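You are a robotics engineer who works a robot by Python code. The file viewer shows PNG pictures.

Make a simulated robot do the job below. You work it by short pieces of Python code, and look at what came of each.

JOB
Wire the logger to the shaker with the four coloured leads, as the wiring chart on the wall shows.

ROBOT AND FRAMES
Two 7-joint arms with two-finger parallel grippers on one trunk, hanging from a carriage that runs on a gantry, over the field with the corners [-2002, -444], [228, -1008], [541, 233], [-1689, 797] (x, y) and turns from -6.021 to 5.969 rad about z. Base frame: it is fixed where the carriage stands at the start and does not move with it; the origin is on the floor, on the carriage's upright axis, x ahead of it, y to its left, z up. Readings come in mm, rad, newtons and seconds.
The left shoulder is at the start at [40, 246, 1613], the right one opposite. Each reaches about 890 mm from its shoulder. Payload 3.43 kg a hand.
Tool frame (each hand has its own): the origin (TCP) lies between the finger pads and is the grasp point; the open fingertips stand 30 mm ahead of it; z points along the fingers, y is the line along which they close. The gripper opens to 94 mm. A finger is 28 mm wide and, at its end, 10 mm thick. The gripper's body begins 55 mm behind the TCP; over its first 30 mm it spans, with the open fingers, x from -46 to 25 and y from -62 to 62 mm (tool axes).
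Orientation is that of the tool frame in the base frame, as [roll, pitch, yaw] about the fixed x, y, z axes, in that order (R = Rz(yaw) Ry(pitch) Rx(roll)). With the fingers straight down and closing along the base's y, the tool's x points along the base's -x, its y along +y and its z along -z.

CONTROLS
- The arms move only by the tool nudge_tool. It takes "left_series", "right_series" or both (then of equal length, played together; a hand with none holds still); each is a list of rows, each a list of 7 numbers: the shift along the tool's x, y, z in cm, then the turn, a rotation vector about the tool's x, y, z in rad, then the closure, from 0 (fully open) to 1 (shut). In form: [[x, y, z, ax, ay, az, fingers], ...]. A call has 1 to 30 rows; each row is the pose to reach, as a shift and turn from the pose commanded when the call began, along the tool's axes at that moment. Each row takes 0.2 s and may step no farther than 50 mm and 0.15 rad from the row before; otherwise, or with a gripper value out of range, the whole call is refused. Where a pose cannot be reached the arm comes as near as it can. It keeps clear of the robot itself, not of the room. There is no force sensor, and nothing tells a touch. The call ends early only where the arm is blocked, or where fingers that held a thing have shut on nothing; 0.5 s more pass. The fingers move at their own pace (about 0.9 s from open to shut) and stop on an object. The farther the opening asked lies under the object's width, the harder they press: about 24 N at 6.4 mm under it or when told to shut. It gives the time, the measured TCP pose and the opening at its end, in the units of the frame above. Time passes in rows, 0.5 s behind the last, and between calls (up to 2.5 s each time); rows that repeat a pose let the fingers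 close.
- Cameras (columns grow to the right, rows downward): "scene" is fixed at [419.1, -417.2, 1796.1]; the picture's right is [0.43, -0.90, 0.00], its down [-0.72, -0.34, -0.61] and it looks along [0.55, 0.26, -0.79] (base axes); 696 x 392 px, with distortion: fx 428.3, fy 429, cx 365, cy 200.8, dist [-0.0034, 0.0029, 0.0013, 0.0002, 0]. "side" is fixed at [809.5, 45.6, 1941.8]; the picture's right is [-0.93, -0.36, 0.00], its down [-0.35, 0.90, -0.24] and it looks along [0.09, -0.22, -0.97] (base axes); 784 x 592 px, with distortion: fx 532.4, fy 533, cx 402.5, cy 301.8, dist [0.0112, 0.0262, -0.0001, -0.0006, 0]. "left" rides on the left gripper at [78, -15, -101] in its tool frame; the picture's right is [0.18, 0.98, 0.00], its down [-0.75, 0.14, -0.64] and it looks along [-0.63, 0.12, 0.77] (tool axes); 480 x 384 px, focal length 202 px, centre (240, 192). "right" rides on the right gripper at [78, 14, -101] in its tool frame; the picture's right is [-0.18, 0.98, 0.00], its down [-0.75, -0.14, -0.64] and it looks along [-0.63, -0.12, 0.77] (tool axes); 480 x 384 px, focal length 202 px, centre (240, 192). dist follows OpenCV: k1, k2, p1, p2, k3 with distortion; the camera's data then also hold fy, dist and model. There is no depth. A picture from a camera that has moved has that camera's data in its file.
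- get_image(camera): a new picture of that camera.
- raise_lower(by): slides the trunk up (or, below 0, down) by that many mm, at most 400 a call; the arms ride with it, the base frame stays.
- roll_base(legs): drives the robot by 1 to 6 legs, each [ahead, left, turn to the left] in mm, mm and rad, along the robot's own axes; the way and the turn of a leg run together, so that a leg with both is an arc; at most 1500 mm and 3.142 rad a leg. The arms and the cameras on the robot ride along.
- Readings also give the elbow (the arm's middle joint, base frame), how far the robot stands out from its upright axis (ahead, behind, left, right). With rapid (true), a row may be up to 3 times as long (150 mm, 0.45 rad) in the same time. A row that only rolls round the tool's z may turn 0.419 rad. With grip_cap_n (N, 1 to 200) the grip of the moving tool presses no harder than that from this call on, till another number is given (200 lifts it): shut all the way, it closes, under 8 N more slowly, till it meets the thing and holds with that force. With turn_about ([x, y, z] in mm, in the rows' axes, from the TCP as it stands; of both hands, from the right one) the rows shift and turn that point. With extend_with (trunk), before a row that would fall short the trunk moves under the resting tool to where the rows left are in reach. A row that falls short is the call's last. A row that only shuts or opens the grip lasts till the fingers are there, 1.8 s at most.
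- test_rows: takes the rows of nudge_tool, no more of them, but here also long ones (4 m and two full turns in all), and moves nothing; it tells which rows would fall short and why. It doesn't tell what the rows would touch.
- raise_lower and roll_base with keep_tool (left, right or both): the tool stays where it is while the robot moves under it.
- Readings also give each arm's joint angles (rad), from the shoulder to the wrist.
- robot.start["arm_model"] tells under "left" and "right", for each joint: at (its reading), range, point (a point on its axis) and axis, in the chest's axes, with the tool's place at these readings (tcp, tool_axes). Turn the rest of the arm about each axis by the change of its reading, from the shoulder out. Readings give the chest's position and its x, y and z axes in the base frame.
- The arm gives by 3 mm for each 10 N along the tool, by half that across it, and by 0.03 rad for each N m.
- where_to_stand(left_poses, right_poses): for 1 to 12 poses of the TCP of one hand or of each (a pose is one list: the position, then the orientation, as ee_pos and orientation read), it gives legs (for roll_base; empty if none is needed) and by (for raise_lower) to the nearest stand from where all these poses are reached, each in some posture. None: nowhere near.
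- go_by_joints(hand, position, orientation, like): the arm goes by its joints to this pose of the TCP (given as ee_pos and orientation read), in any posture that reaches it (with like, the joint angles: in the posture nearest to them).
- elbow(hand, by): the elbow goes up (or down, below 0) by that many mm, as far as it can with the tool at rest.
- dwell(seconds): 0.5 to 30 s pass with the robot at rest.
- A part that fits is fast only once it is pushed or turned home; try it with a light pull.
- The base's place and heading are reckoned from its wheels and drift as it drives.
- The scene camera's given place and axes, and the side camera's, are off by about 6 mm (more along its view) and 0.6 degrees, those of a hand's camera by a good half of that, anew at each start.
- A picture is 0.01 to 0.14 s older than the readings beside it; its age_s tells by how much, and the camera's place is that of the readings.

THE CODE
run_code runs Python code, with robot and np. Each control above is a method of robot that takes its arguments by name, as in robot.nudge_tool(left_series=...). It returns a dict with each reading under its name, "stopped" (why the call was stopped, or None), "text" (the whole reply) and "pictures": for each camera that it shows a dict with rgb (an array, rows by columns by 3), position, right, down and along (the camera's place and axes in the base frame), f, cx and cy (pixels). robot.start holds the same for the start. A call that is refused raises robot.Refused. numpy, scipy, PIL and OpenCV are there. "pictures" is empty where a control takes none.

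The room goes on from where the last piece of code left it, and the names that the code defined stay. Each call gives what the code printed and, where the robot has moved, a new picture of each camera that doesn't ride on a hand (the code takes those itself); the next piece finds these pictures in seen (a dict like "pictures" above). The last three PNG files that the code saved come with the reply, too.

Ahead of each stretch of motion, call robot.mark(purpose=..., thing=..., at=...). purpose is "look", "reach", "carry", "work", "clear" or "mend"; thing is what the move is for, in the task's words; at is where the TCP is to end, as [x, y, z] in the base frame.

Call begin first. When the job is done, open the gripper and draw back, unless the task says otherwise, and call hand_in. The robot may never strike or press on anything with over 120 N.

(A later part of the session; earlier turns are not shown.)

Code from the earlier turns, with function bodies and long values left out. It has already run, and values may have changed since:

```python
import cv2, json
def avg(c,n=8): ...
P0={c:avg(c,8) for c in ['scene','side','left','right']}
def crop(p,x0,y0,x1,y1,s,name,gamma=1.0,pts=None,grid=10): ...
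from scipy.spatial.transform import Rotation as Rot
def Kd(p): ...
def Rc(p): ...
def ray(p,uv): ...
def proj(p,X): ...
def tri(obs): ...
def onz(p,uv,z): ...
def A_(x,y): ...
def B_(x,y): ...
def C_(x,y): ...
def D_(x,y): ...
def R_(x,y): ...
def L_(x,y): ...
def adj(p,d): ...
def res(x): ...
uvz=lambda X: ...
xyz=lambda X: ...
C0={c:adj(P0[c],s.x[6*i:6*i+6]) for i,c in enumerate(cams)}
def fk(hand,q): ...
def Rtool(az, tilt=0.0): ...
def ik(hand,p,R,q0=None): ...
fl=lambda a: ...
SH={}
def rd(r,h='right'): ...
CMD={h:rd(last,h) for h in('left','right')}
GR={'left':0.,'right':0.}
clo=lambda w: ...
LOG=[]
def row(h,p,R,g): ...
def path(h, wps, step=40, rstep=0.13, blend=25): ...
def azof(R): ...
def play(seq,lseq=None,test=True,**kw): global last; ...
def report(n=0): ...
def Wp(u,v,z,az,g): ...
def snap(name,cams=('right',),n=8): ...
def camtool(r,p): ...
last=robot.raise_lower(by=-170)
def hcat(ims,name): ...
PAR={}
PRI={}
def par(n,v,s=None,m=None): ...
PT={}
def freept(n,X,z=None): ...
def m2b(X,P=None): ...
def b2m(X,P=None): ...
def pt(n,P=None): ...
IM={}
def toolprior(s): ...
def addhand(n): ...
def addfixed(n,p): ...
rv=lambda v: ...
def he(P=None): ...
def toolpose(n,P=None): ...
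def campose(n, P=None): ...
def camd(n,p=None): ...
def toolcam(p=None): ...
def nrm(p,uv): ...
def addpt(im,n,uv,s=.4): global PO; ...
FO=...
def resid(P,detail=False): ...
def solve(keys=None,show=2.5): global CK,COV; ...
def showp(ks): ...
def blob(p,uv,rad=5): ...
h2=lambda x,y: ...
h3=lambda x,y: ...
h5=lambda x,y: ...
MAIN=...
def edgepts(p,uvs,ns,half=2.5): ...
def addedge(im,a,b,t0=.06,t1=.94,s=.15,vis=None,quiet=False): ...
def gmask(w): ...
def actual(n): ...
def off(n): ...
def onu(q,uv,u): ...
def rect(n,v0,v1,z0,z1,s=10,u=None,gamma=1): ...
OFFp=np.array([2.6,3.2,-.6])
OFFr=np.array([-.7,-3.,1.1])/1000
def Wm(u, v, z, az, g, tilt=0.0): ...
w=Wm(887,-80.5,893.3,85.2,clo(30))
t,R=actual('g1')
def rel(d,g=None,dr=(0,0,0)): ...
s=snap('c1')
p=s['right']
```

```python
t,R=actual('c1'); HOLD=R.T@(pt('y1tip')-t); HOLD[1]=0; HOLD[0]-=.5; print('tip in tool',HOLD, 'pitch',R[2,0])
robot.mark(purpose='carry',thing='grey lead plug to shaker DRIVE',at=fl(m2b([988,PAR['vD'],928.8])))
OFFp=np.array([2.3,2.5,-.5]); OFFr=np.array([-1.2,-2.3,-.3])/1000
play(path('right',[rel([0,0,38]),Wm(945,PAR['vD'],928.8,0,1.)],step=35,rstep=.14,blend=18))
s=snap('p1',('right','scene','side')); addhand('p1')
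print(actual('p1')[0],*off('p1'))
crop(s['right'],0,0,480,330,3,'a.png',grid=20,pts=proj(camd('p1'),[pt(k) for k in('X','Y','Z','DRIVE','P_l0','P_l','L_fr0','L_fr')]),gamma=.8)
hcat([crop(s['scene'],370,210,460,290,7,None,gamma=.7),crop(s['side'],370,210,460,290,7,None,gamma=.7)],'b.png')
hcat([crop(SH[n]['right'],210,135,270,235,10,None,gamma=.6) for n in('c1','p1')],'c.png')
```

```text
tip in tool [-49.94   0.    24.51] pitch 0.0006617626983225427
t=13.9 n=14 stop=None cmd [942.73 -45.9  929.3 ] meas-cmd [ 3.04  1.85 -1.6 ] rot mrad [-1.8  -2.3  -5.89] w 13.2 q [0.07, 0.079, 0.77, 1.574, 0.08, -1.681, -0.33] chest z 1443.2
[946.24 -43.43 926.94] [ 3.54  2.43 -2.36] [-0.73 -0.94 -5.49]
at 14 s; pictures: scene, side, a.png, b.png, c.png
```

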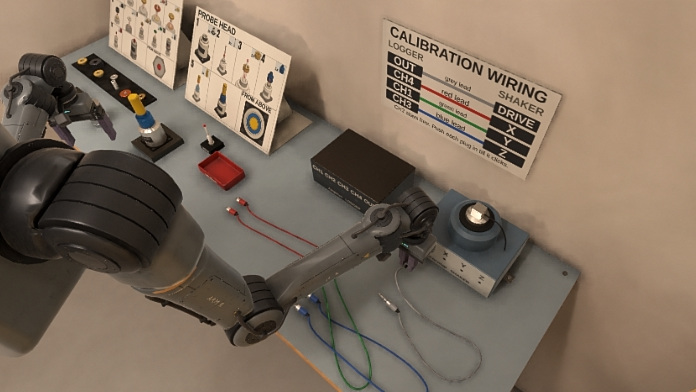

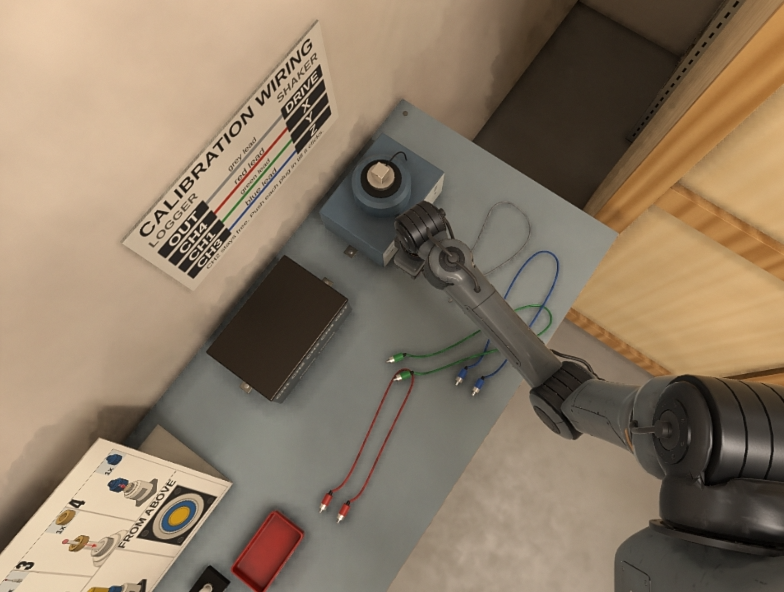

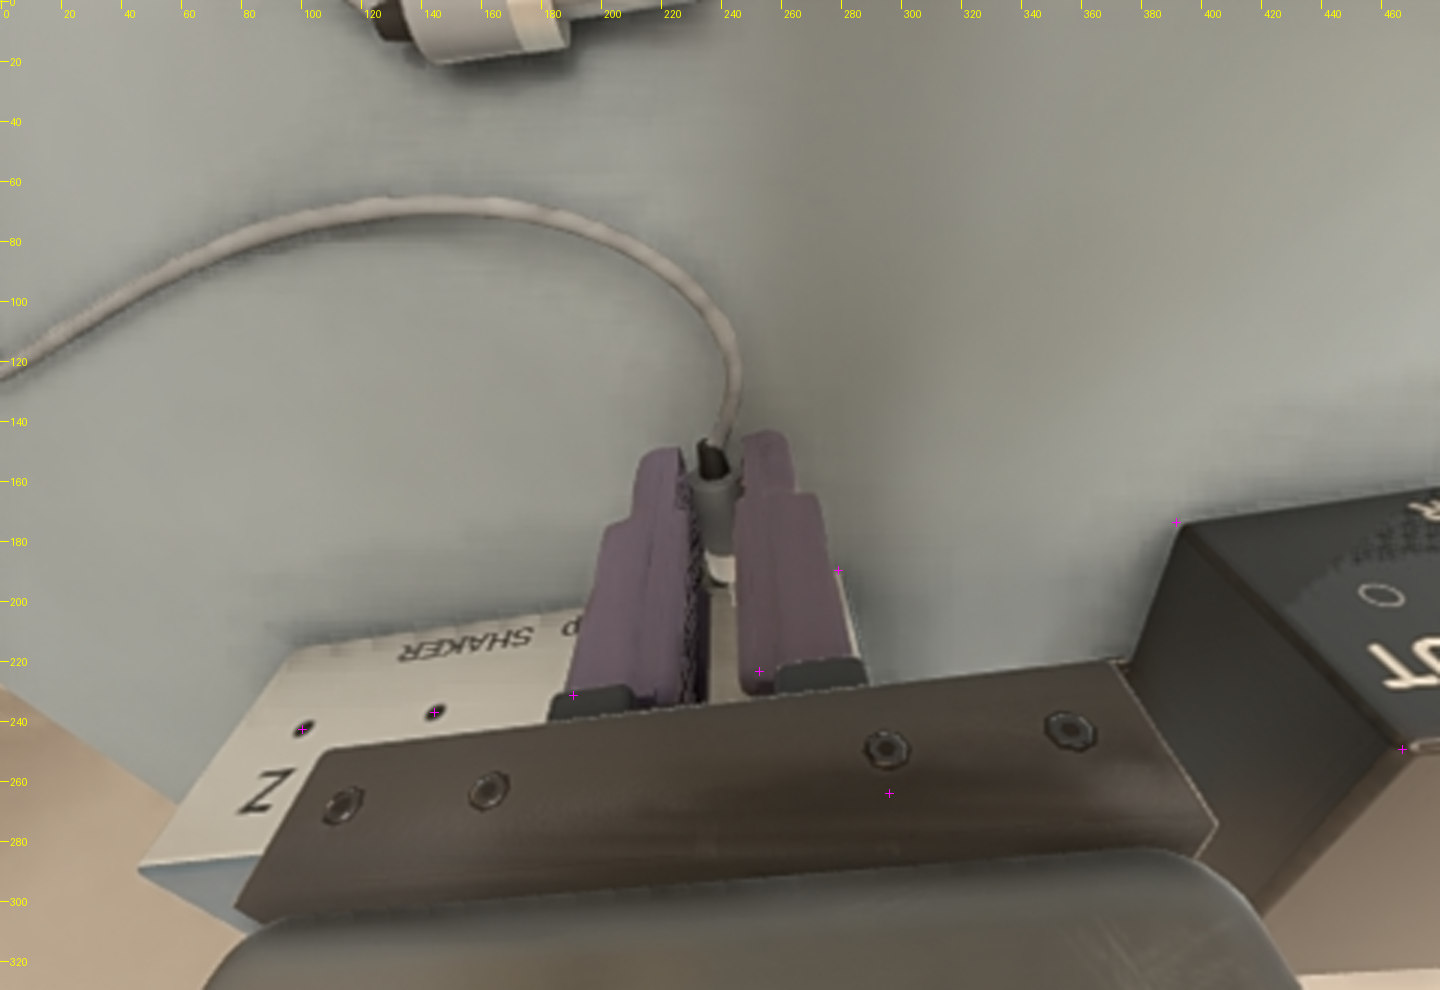

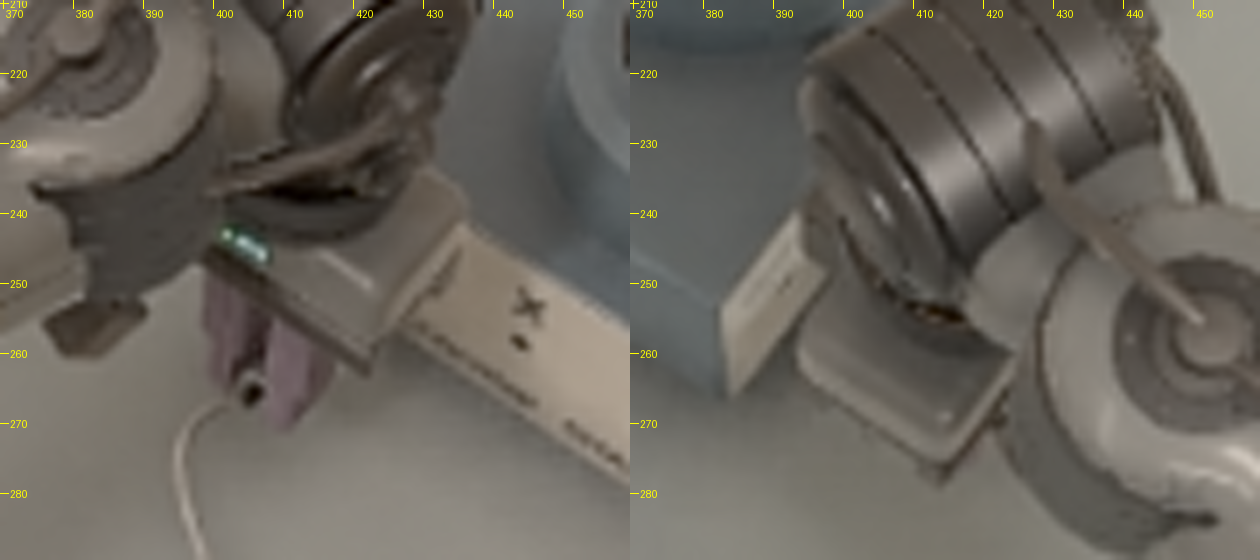

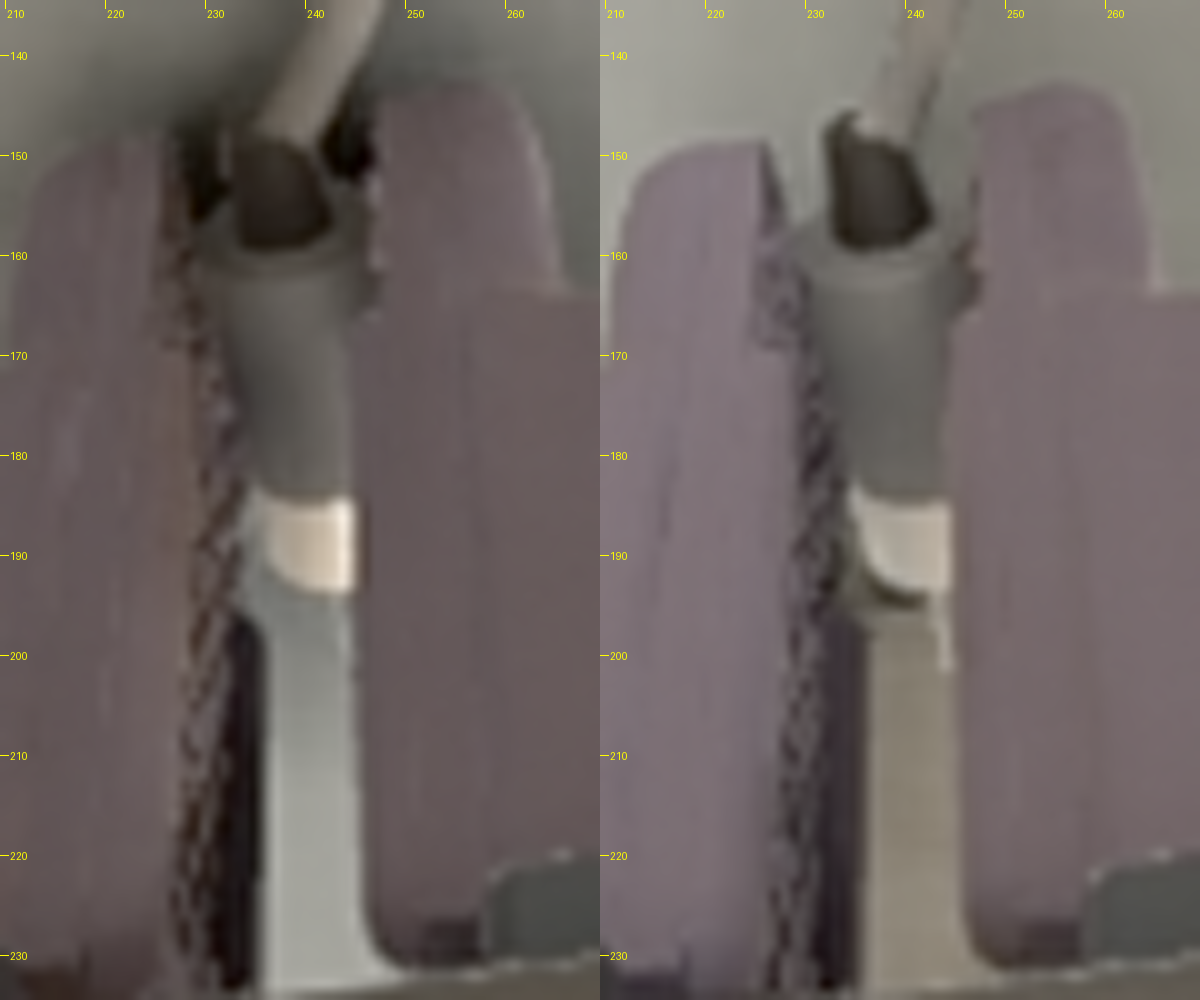

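```python
FO+=[(1,-1,13.2,(225.9,148.5),.3),(1,1,13.2,(246.7,144.6),.3)]
for k,v in dict(OUT=122,CH4=170,CH3=218,CH2=266,CH1=314).items(): par('v'+k,v,10); PT[k]=('Hu','v'+k,'Hz')
def sock(n,k,search=3.):
    # centre of a socket by matching a disc/ring in the rectified panel
    q=camd(n); c=pt(k); s=5; ring=k in('OUT','CH1','CH2','CH3','CH4'); r=4. if k in('OUT','DRIVE') else 3.5; E=6.5
    a=np.arange(-(E+search),E+search+.01,1/s); vv,zz=np.meshgrid(a,a)
    uv=proj(q,c+np.c_[np.zeros(vv.size),vv.ravel(),zz.ravel()]).reshape(*vv.shape,2).astype(np.float32)
    H,W=q['rgb'].shape[:2]; core=uv[np.hypot(vv,zz)<r+.5]
    if (c-q['position'])@q['along']<20 or core[:,0].min()<2 or core[:,0].max()>W-3 or core[:,1].min()<2 or core[:,1].max()>H-3: return None
    if IM[n]['kind']=='hand':
        cc=uv[np.hypot(vv,zz)<r-1].astype(int)
        if gmask(SH[n]['r']['right_gripper_width'])[cc[:,1],cc[:,0]].any(): return None
    g=cv2.remap(q['f32'].mean(2),uv[...,0],uv[...,1],cv2.INTER_CUBIC,borderMode=cv2.BORDER_REPLICATE)
    b=np.arange(-E,E+.01,1/s); d=np.hypot(*np.meshgrid(b,b)); T=np.exp(-(d-(r-.1))**2/(2*.7**2)) if ring else 1/(1+np.exp(-(d-r)/.5))
    m=cv2.matchTemplate(g,T.astype(np.float32),cv2.TM_CCOEFF_NORMED); i,j=np.unravel_index(m.argmax(),m.shape)
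    if not(0<i<len(m)-1 and 0<j<len(m)-1): return None
    sp=lambda a,b,c:(a-c)/(2*(a-2*b+c))
    d=np.array([0,(j+sp(*m[i,j-1:j+2]))/s-search,(i+sp(*m[i-1:i+2,j]))/s-search])
    return proj(q,c+d)[0],m[i,j],d
SOCK=['DRIVE','X','Y','Z','OUT','CH4','CH3','CH2','CH1']
def addsocks(n,search=3.,thr=.6):
    for k in SOCK:
        o=sock(n,k,search)
        if o is not None:
            print(k,o[0],round(float(o[1]),2),o[2][1:],end=' | ')
            if o[1]>thr: addpt(n,k,o[0],.15)
    print()
addsocks('p1',5)
for a,b in [('P_l0','P_r0'),('P_r','P_r0'),('P_l','P_r')]: addedge('p1',a,b)
solve(); showp(MAIN+' vOUT')
def held(n,k):
    t,R=actual(n); tip=t+R@HOLD; d=-R[:,0]; e=pt(k)-tip
    print(n,'tcp',t,'socket-tip',e,'plug yaw,pitch mrad',d[1:]*1000,'off',*off(n)); return e,d
for n in('g1','c1'):
    t,R=actual(n); print(n,t,R.T@(pt('y1tip')-t))
HOLD[2]=(R.T@(pt('y1tip')-t))[2]
held('p1','DRIVE'); showp(' '.join(f'p1:{i}' for i in range(6)))
rect('p1',90,150,855,955,gamma=.7).save('a.png')
```

```text
Z [100.82 242.43] 0.98 [ 0.6  -0.01] | OUT [459.99 197.89] 0.94 [4.65 0.24] | 
p1 P_l0 P_r0 52 0.15 | p1 P_r P_r0 60 0.23 | p1 P_l P_r 17 0.11 | rms 0.66 428 big: [(('side', 'S_bl'), -2.9)]
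z0=860.46(0.82) zp=867.31(0.83) Hz=904.36(0.74) Lz=948.65(0.89) Sz=947.88(0.81) Pz0=861.35(0.79) Pz1=947.64(0.7) Hu=1007.53(0.47) Pu=1008.32(0.46) Su0=1009.10(0.55) Lu0=1009.24(0.55) Lu1=1165.35(0.75) Su1=1165.57(0.83) Lv0=99.00(0.57) Lv1=336.58(0.99) Sv0=-229.72(0.69) Sv1=-13.01(0.52) Pv0=-228.80(0.6) Pv1=-13.28(0.49) vD=-43.40(0.47) vX=-103.24(0.45) vY=-151.07(0.47) vZ=-199.17(0.51) psi=-0.0001(0.0024) he0=2.47(0.44) he1=0.99(0.26) he2=0.56(0.61) he3=0.0031(0.0012) he4=-0.0017(0.0012) he5=-0.0009(0.0023) fw=13.73(0.2) fg=0.94(0.13) vOUT=127.34(1.1)
g1 [887.48 -80.67 893.33] [-48.6    0.5   25.98]
c1 [886.14 -81.31 891.71] [-49.35  -0.77  24.36]
p1 tcp [945.72 -43.59 927.15] socket-tip [11.9   0.4   1.64] plug yaw,pitch mrad [-4.53 -1.22] off [ 2.98  2.32 -2.15] [-0.51 -1.08 -5.62]
p1:0=-0.57(0.41) p1:1=0.0290(0.56) p1:2=0.20(0.4) p1:3=0.0002(0.0011) p1:4=-0.0002(0.0012) p1:5=-0.0001(0.0011)
at 14 s; pictures: a.png
```

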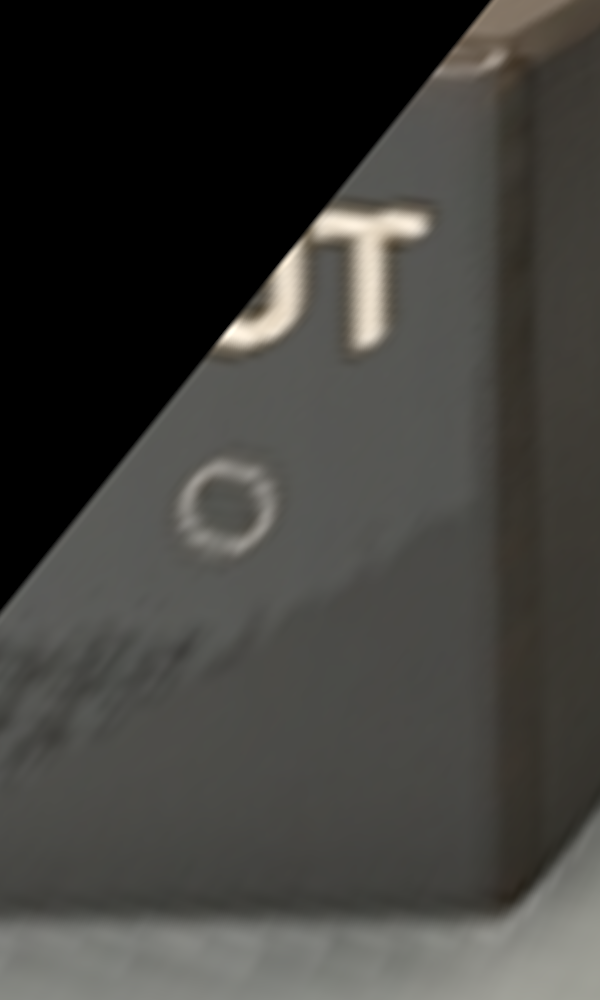

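```python
for k,v in dict(CH4=172.6,CH3=217.8,CH2=263,CH1=308.2).items(): PAR['v'+k]=v; PRI['v'+k]=(v,5)
def gmask(w):
    m=np.zeros((384,480),np.uint8); tc=toolcam()
    cv2.fillPoly(m,[np.array([[108,249],[371,219],[406,274],[475,384],[30,384],[78,301]])],1)
    for sy in(-1,1):
        for (xs,ys,zs) in [((-14,14),(0,11),(30,0)),((-15,15),(0,15),(12,-15)),((-15,15),(0,17),(-15,-45)),((-17,17),(6,19),(-36,-55))]:
            c=proj(tc,[[x,sy*(w/2+y),z] for x in xs for y in ys for z in zs]); cv2.fillConvexPoly(m,cv2.convexHull(c.astype(np.int32)),1)
    if w<20: cv2.fillConvexPoly(m,cv2.convexHull(proj(tc,[[x,y,z] for x in(-50,25) for y in(-8,8) for z in(15,30)]).astype(np.int32)),1)
    return cv2.dilate(m,np.ones((7,7),np.uint8))>0
SEDGE=[('P_l0','P_r0'),('P_r','P_r0'),('P_l','P_r'),('P_l','P_l0')]
def locate(n,cams=('right',),edges=SEDGE,new=True):
    if new: snap(n,cams); addhand(n)
    ks=[f'{n}:{i}' for i in range(6)]
    addsocks(n,4); solve(ks,show=3)
    for a,b in edges: addedge(n,a,b)
    solve(ks,show=3)
addsocks('p1'); solve([f'p1:{i}' for i in range(6)])
e,d=held('p1','DRIVE')
def align(e,d,gap,step=8):
    dr=np.array([0,d[2],-d[1]]); lever=np.array([-HOLD[0],0,-HOLD[2]])
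    return rel(e-[gap,0,0]-np.cross(dr,lever),dr=dr)
play(path('right',[align(e,d,3)],step=10))
locate('q1'); e,d=held('q1','DRIVE')
```

```text
Y [144.68 237.03] 0.98 [-0.02 -0.16] | Z [100.82 242.43] 0.98 [-0.14 -0.25] | OUT [459.97 197.88] 0.93 [-0.   -0.01] | 
rms 0.66 430 big: [(('side', 'S_bl'), -2.9)]
p1 tcp [945.72 -43.63 927.17] socket-tip [11.9   0.43  1.62] plug yaw,pitch mrad [-4.4  -1.21] off [ 2.98  2.28 -2.13] [-0.44 -1.09 -5.48]
t=14.7 n=3 stop=None cmd [951.6  -45.69 930.86] meas-cmd [ 2.    2.08 -0.26] rot mrad [-1.78 -1.1  -0.28] w 13.2 q [0.087, 0.096, 0.763, 1.553, 0.077, -1.682, -0.332] chest z 1443.2
Y [140.28 228.68] 0.98 [ 0.04 -0.  ] | Z [ 95.45 234.18] 0.98 [-0.09 -0.  ] | OUT [460.81 189.26] 0.91 [ 0.63 -0.04] | 
rms 0.65 442 big: []
q1 P_l0 P_r0 64 0.13 | q1 P_r P_r0 62 0.19 | q1 P_l P_r 31 0.1 | rms 0.66 448 big: []
q1 tcp [954.35 -43.49 929.86] socket-tip [ 3.24 -0.15 -1.12] plug yaw,pitch mrad [ 4.54 -0.38] off [ 2.75  2.21 -1.  ] [-0.79 -0.71 -0.95]
at 15 s; pictures: scene, side
```

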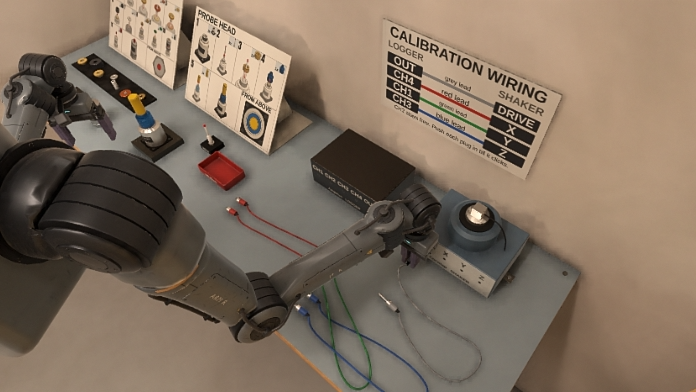

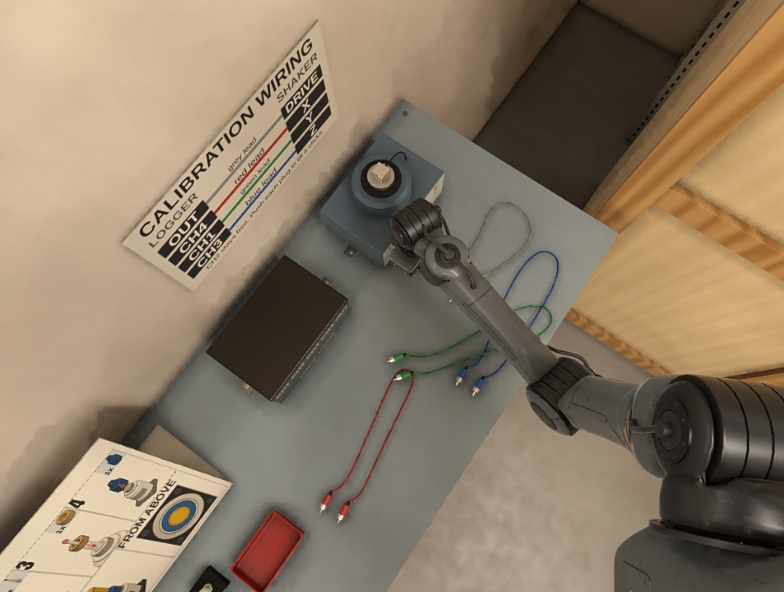

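```python
for im,uvs,z in [('high',[(380,275),(560,375),(690,560)],PAR['Sz']),]:
    for uv in uvs: X=onz(camd(im),h5(*uv),z); print('cyl base r',np.hypot(X[0]-1087.3,X[1]-+(-121.4)))
for z in(980,990,1000):
    print(z,[round(np.hypot(*(onz(camd('high'),h5(*uv),z)[:2]-[1087.3,-121.4])),1) for uv in[(300,312),(480,415),(620,640)]])
robot.mark(purpose='work',thing='push grey plug into shaker DRIVE',at=fl(m2b([988,PAR['vD'],928.8])))
a=align(e,d,2.5)
def adv(a,du,g=None): return (a[0]+xyz([du,du*PAR['psi'],0]),a[1],a[2] if g is None else g)
play([a,adv(a,1.5),adv(a,4.5),adv(a,8.5)])
locate('i1'); e,d=held('i1','DRIVE')
hcat([crop(SH[n]['right'],210,135,270,235,10,None,gamma=.6) for n in('q1','i1')],'c.png')
```

```text
cyl base r 57.296892601957566
cyl base r 52.73690450502995
cyl base r 57.03489121584457
980 [np.float64(54.1), np.float64(48.5), np.float64(51.0)]
990 [np.float64(56.6), np.float64(54.7), np.float64(55.3)]
1000 [np.float64(60.0), np.float64(61.1), np.float64(60.3)]
t=15.8 n=4 stop=None cmd [960.83 -45.61 929.72] meas-cmd [ 1.52  2.46 -0.52] rot mrad [-1.79  0.29 -2.75] w 13.1 q [0.106, 0.112, 0.756, 1.52, 0.08, -1.674, -0.321] chest z 1443.3
Y [135.8 224.2] 0.98 [0.57 0.5 ] | Z [ 90.02 230.29] 0.98 [0.72 0.57] | OUT [468.76 179.81] 0.92 [ 0.76 -0.02] | 
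rms 0.65 460 big: []
i1 P_l0 P_r0 63 0.14 | i1 P_r P_r0 64 0.26 | i1 P_l P_r 39 0.1 | rms 0.66 466 big: []
i1 tcp [963.19 -43.33 928.88] socket-tip [-5.58  0.07 -0.11] plug yaw,pitch mrad [-3.51 -0.79] off [ 2.35  2.28 -0.84] [ 0.17  0.08 -4.46]
at 16 s; pictures: scene, side, c.png
```

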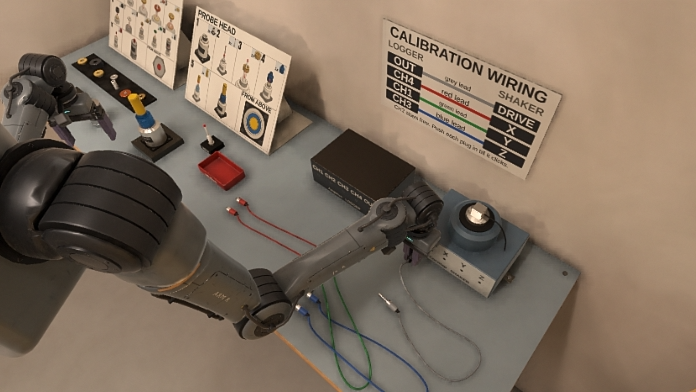

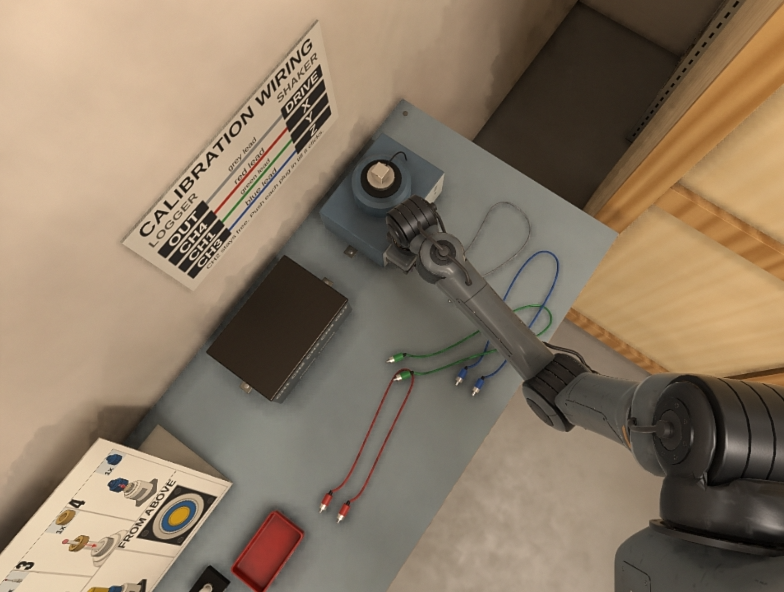

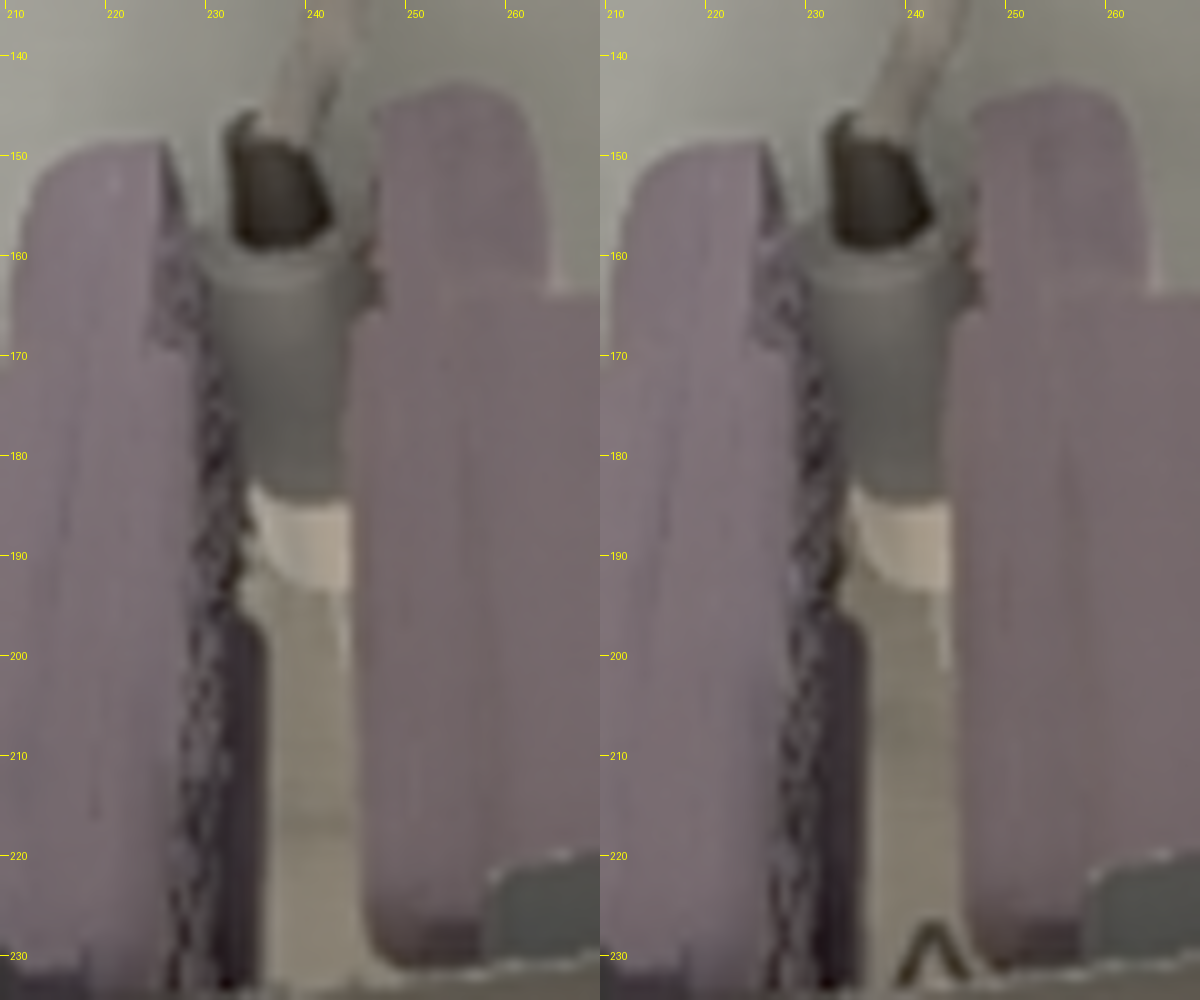

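```python
def boxpts(t,R): return [t+R@np.array([x,y,z]) for x in(-46,25) for y in(-62,62) for z in(-55,-85)]
ims=[]
t,R=rd(robot.start); ims.append(crop(P0['side'],650,130,784,270,5,None,gamma=.6,pts=proj(C0['side'],boxpts(t,R))))
t,R=rd(robot.start,'left'); ims.append(crop(P0['side'],555,465,690,592,5,None,gamma=.6,pts=proj(C0['side'],boxpts(t,R))))
hcat(ims,'a.png')
t,R=rd(robot.start,'left'); ims=[crop(P0['scene'],50,190,190,320,5,None,gamma=.6,pts=proj(C0['scene'],boxpts(t,R)))]
t,R=actual('high'); ims.append(crop(SH['high']['side'],410,140,540,270,5,None,gamma=.6,pts=proj(camd('side'),boxpts(t,R))))
hcat(ims,'b.png')
an=np.linspace(0,2*np.pi,48); circ=lambda r,z:np.c_[1087.3+r*np.cos(an),-121.4+r*np.sin(an),np.full(48,z)]
cc=np.r_[circ(56,948),circ(56,990)]
hcat([crop(P0['scene'],435,185,525,265,7,None,gamma=.7,pts=proj(camd('scene'),cc)),crop(SH['high']['right'],0,35,150,175,4,None,gamma=.7,pts=proj(camd('high'),cc))],'c.png')
```

```text
at 16 s; pictures: a.png, b.png, c.png
```

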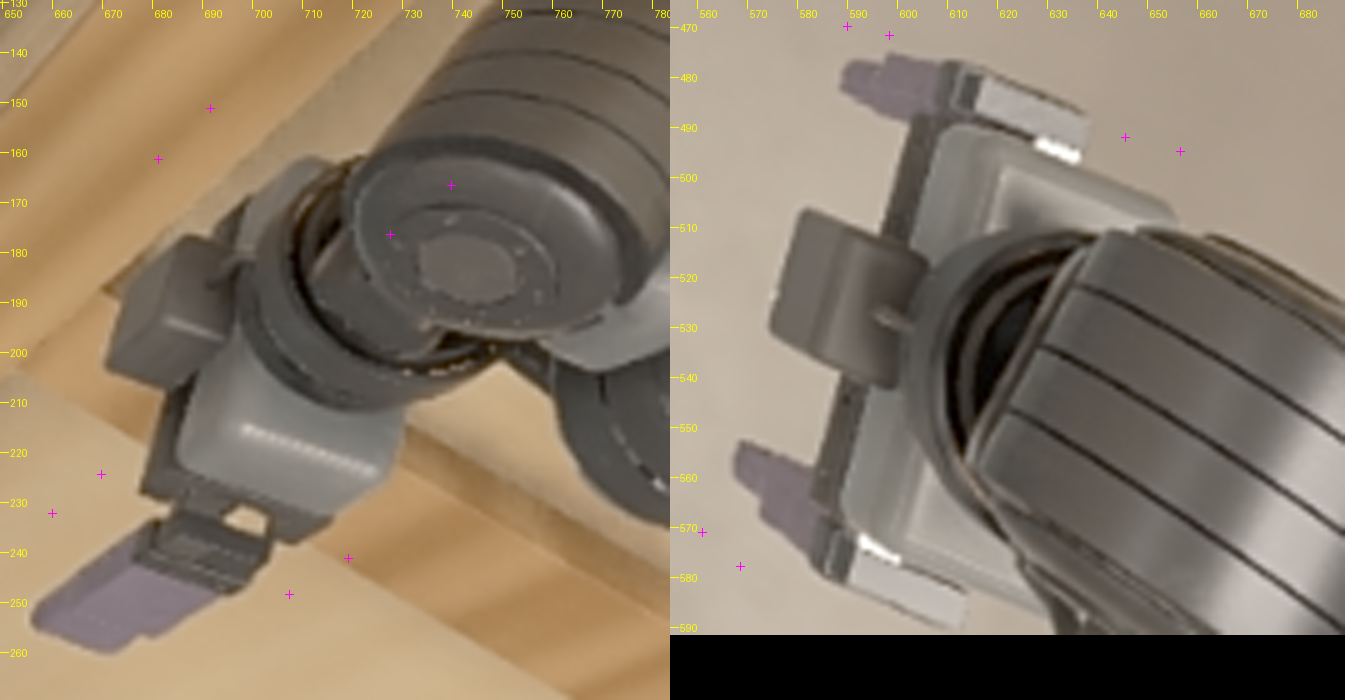

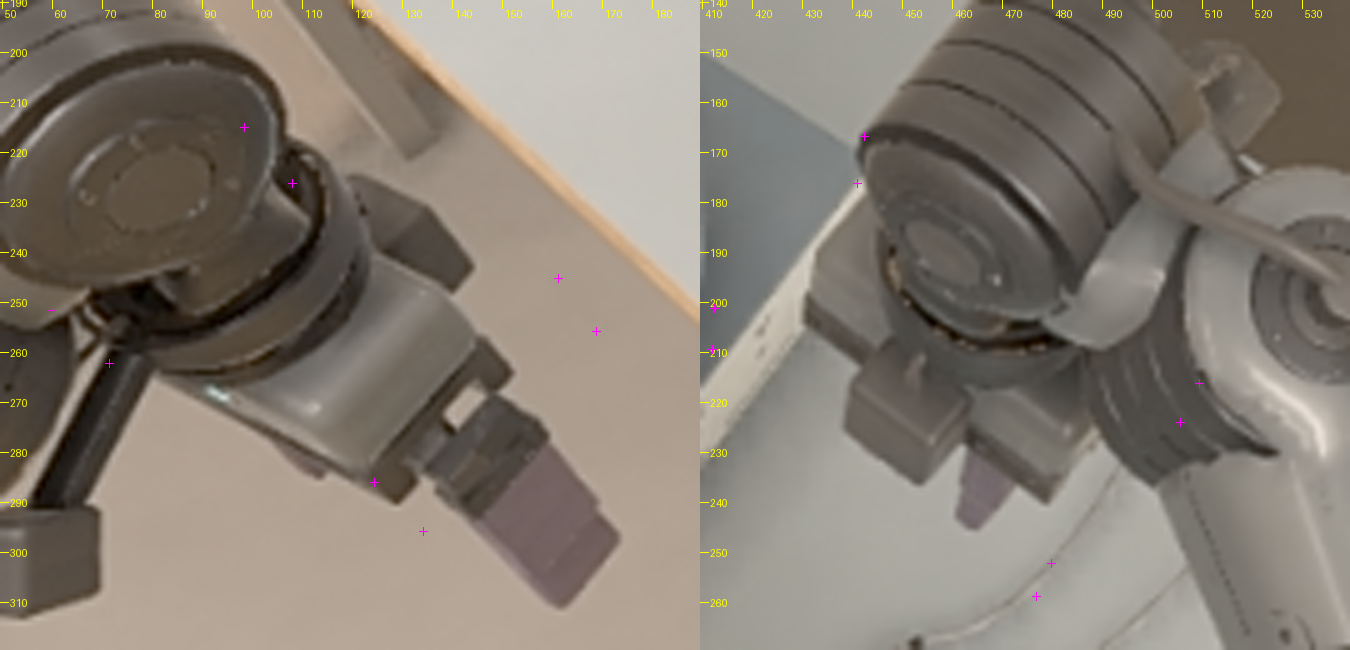

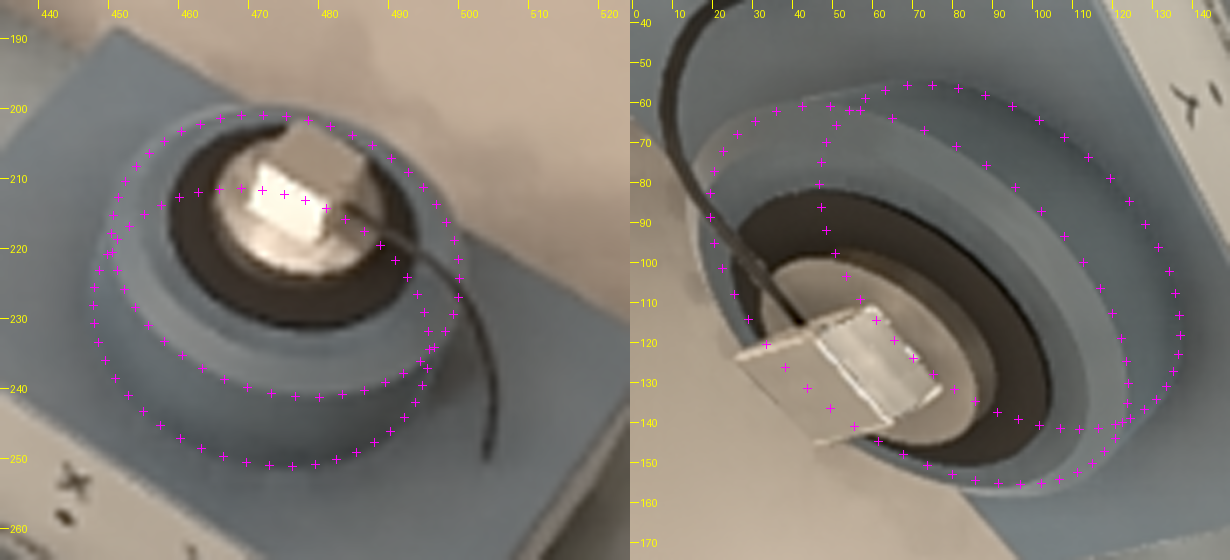

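```python
a=rel([0,0,0],dr=(0,0,.002))
play([adv(a,x) for x in(4,10,16,21,24.5,26.5,27.3)])
locate('h1',('right','scene','side')); e,d=held('h1','DRIVE')
hcat([crop(SH[n]['right'],210,135,270,235,10,None,gamma=.6) for n in('q1','h1')],'c.png')
crop(SH['h1']['right'],0,60,480,330,3,'a.png',grid=20,gamma=.8)
```

```text
t=17.4 n=7 stop=None cmd [988.13 -45.61 929.72] meas-cmd [-7.54  2.53 -1.62] rot mrad [ 4.35 23.3  -1.8 ] w 13.2 q [0.166, 0.164, 0.737, 1.419, 0.079, -1.676, -0.312] chest z 1443.7
X [175.87 206.03] 0.98 [0.43 0.58] | Y [123.5  213.46] 0.98 [0.03 0.63] | Z [ 74.35 220.44] 0.98 [-0.07  0.71] | 
rms 0.66 478 big: []
h1 P_l0 P_r0 80 0.12 | h1 P_r P_r0 70 0.24 | h1 P_l P_r 63 0.1 | rms 0.67 484 big: []
h1 tcp [981.39 -43.49 926.88] socket-tip [-23.19  -0.11   3.08] plug yaw,pitch mrad [  0.73 -24.71] off [-6.75  2.12 -2.85] [ 5.41 24.01 -2.28]
at 17 s; pictures: scene, side, c.png, a.png
```

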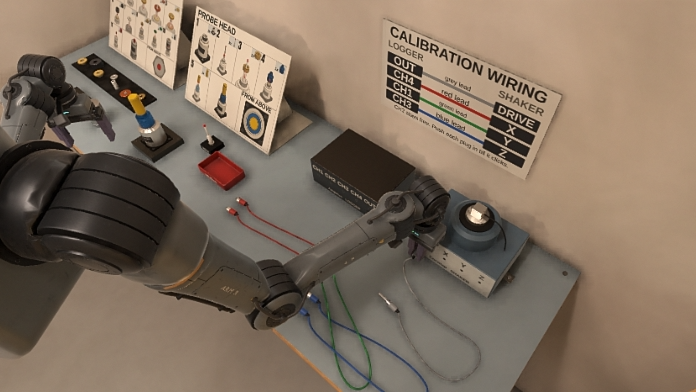

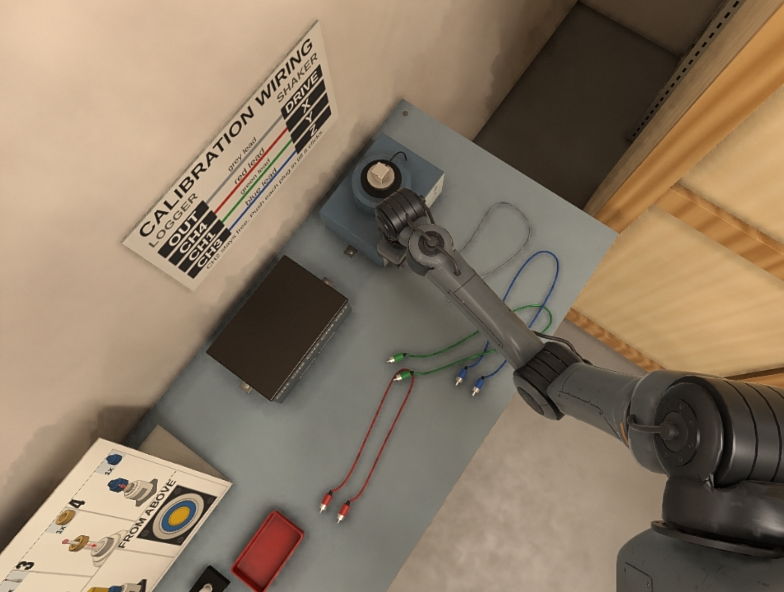

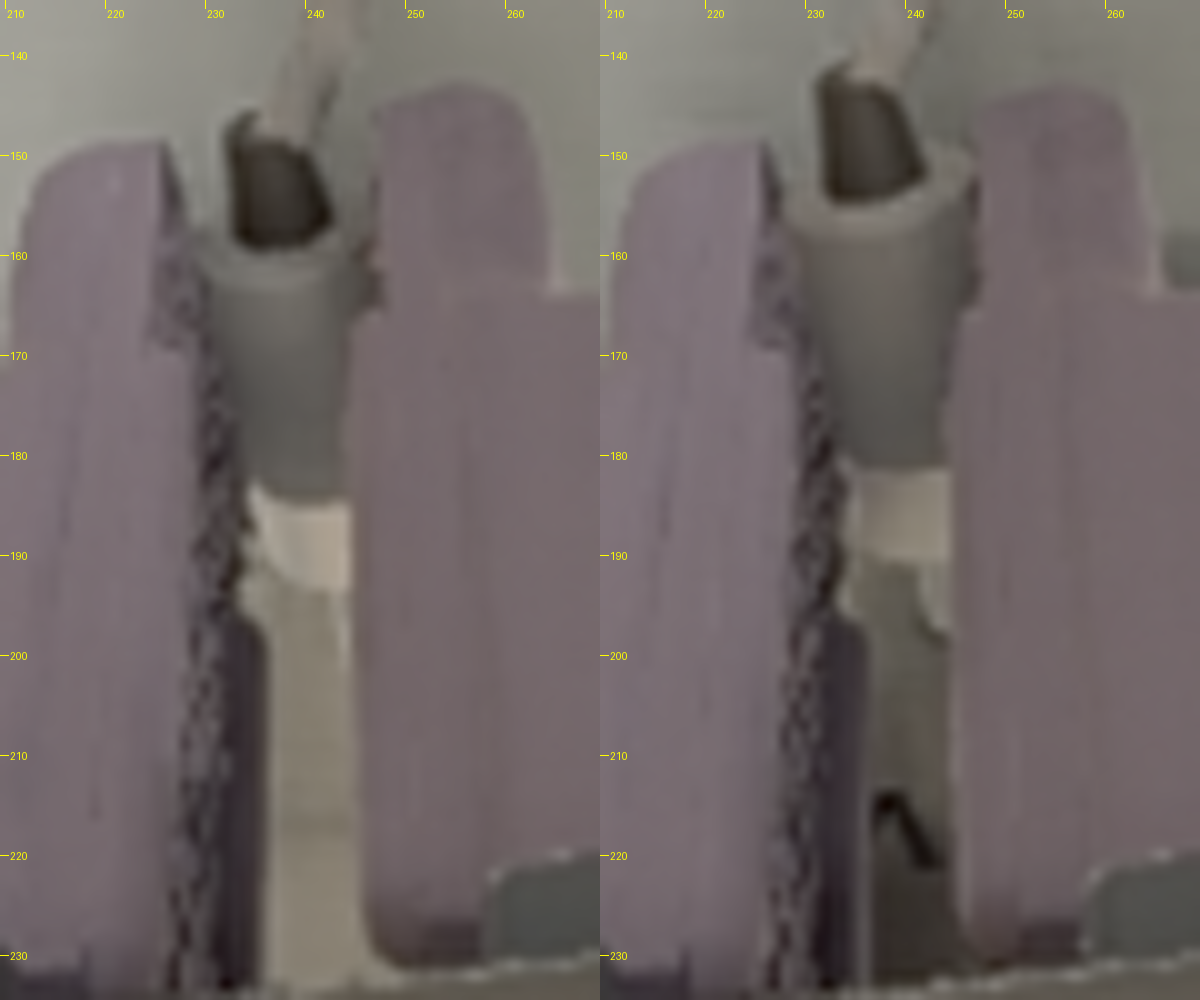

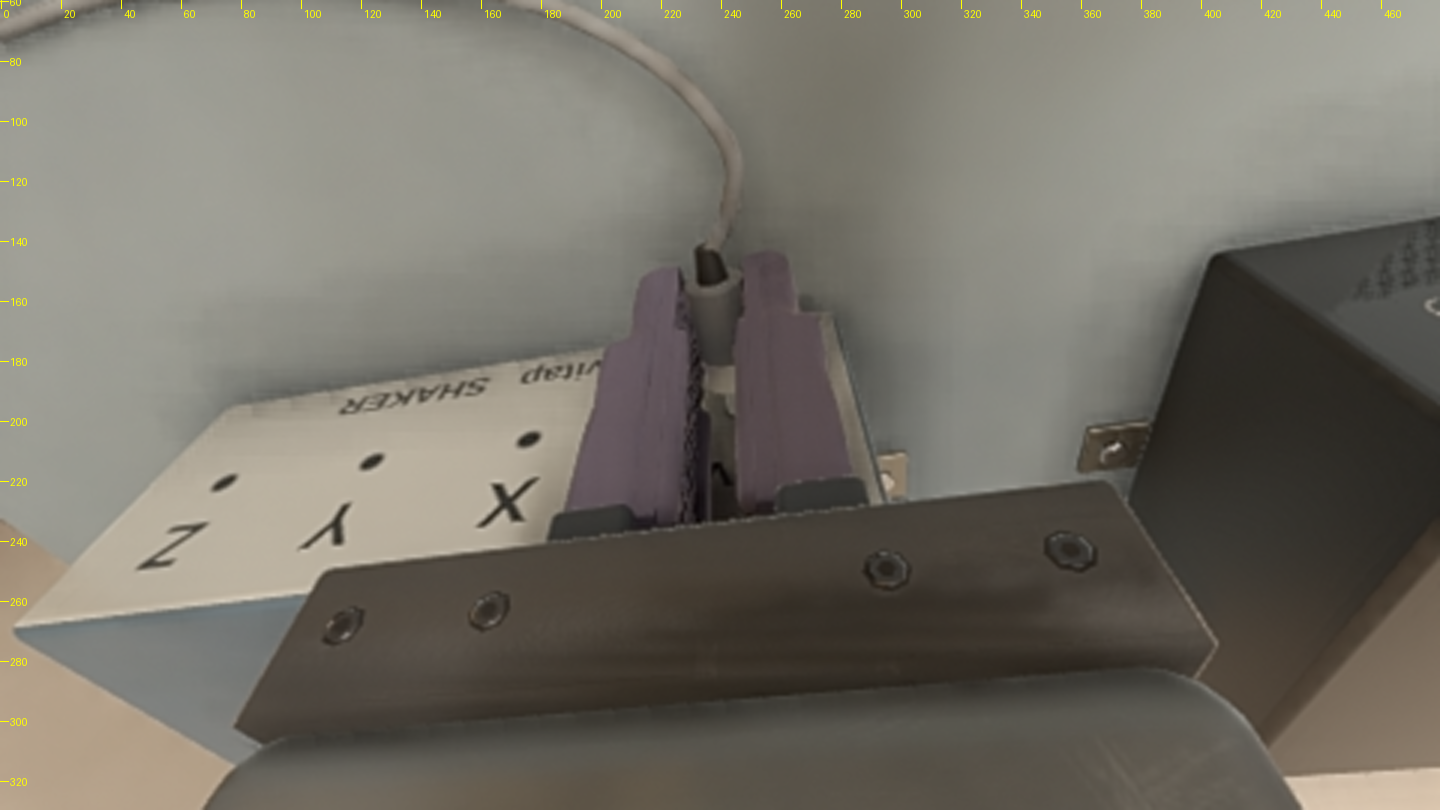

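```python
def fkb(r):
    p,R,_=fk('right',r['right_joint angles']); A=np.array(r['chest axes']).T; return np.array(r['chest position'])+A@p,A@R
for pc,Rq,r in LOG:
    p,R=fkb(r); pm,Rm=rd(r)
    print(r['clock'],'fk-cmd',uvz(p-pc),uvz(Rot.from_matrix(R@Rq.T).as_rotvec())*1000,'meas-fk',uvz(pm-p),uvz(Rot.from_matrix(Rm@R.T).as_rotvec())*1000,r['chest position'],r['chest axes'][0],r['robot x, y, heading'])
print(last['text'])
q=camd('h1'); c=pt('DRIVE'); an=np.linspace(0,2*np.pi,16)
crop(SH['h1']['right'],220,170,265,225,20,'a.png',gamma=.6,pts=proj(q,c+4*np.c_[0*an,np.cos(an),np.sin(an)]))
hcat([crop(SH['h1']['scene'],390,220,450,280,10,None,gamma=.7),crop(SH['h1']['side'],365,220,425,280,10,None,gamma=.7)],'b.png')
```

```text
5.7 fk-cmd [ 1.57  2.53 -1.44] [ 0.75 -4.27  3.72] meas-fk [-0.68  0.98  0.34] [-1.06 -0.32 -3.39] [429.7, 167.1, 1612.5] [0.9639, 0.2664, 0.0] [429.1, 165.0, 0.273]
8.4 fk-cmd [ 2.44  2.13 -0.33] [ 0.76 -4.6   1.59] meas-fk [-0.63  1.   -0.47] [-0.94  2.02 -1.26] [430.5, 166.8, 1443.3] [0.9639, 0.2664, 0.0] [429.1, 165.0, 0.273]
9.8 fk-cmd [2.71 2.64 0.08] [-1.13 -0.88  0.82] meas-fk [-0.53 -0.69 -1.18] [ 0.56 -0.53 -2.92] [430.5, 166.8, 1443.2] [0.9639, 0.2664, 0.0] [429.1, 165.0, 0.273]
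10.7 fk-cmd [2.19 1.39 0.3 ] [-2.22 -3.53 -0.16] meas-fk [-0.8   0.36 -0.6 ] [ 1.46 -0.06  0.06] [430.5, 166.8, 1443.2] [0.9639, 0.2664, 0.0] [429.1, 165.0, 0.273]
13.9 fk-cmd [ 2.83  2.19 -1.65] [-0.06 -1.17 -6.32] meas-fk [ 0.21 -0.33  0.05] [-1.75 -1.12  0.44] [430.5, 166.8, 1443.2] [0.9639, 0.2664, 0.0] [429.1, 165.0, 0.273]
14.7 fk-cmd [ 2.56  1.78 -0.44] [-1.87 -1.49 -0.3 ] meas-fk [-0.56  0.29  0.18] [0.08 0.38 0.01] [430.5, 166.8, 1443.2] [0.9639, 0.2664, 0.0] [429.1, 165.0, 0.273]
15.8 fk-cmd [ 2.13  1.83 -0.2 ] [-1.46 -1.05 -4.73] meas-fk [-0.61  0.62 -0.33] [-0.32  1.35  1.99] [430.7, 166.7, 1443.3] [0.9639, 0.2663, 0.0001] [429.1, 165.0, 0.273]
17.4 fk-cmd [-7.17  2.1  -1.96] [ 4.23 25.34 -4.15] meas-fk [-0.36  0.43  0.34] [ 0.15 -2.04  2.34] [428.6, 167.7, 1443.7] [0.9639, 0.2661, -0.0024] [429.0, 165.0, 0.273]
clock: 17.4
left_ee_pos: [831.6, 611.6, 1027.2]
left_orientation: [3.141, -0.002, -2.473]
left_gripper_width: 94.0
left_joint angles: [0.293, -0.021, 0.262, 1.634, -0.271, -1.923, 0.408]
left_elbow: [526.2, 449.1, 1128.8]
right_ee_pos: [940.1, -282.2, 928.1]
right_orientation: [3.136, -0.024, 2.895]
right_gripper_width: 13.2
right_joint angles: [0.166, 0.164, 0.737, 1.419, 0.079, -1.676, -0.312]
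right_elbow: [630.0, -111.3, 1122.0]
right joints allow a turn about the tool's z of: [4.538, -4.014]
trunk travel left (down, up): [-596.0, 185.0]
robot x, y, heading: [429.0, 165.0, 0.273]
stands out: [554.0, 94.0, 384.0, 627.0]
chest position: [428.6, 167.7, 1443.7]
chest axes: [[0.9639, 0.2661, -0.0024], [-0.2661, 0.9639, 0.0013], [0.0027, -0.0006, 1.0]]
at 17 s; pictures: a.png, b.png
```

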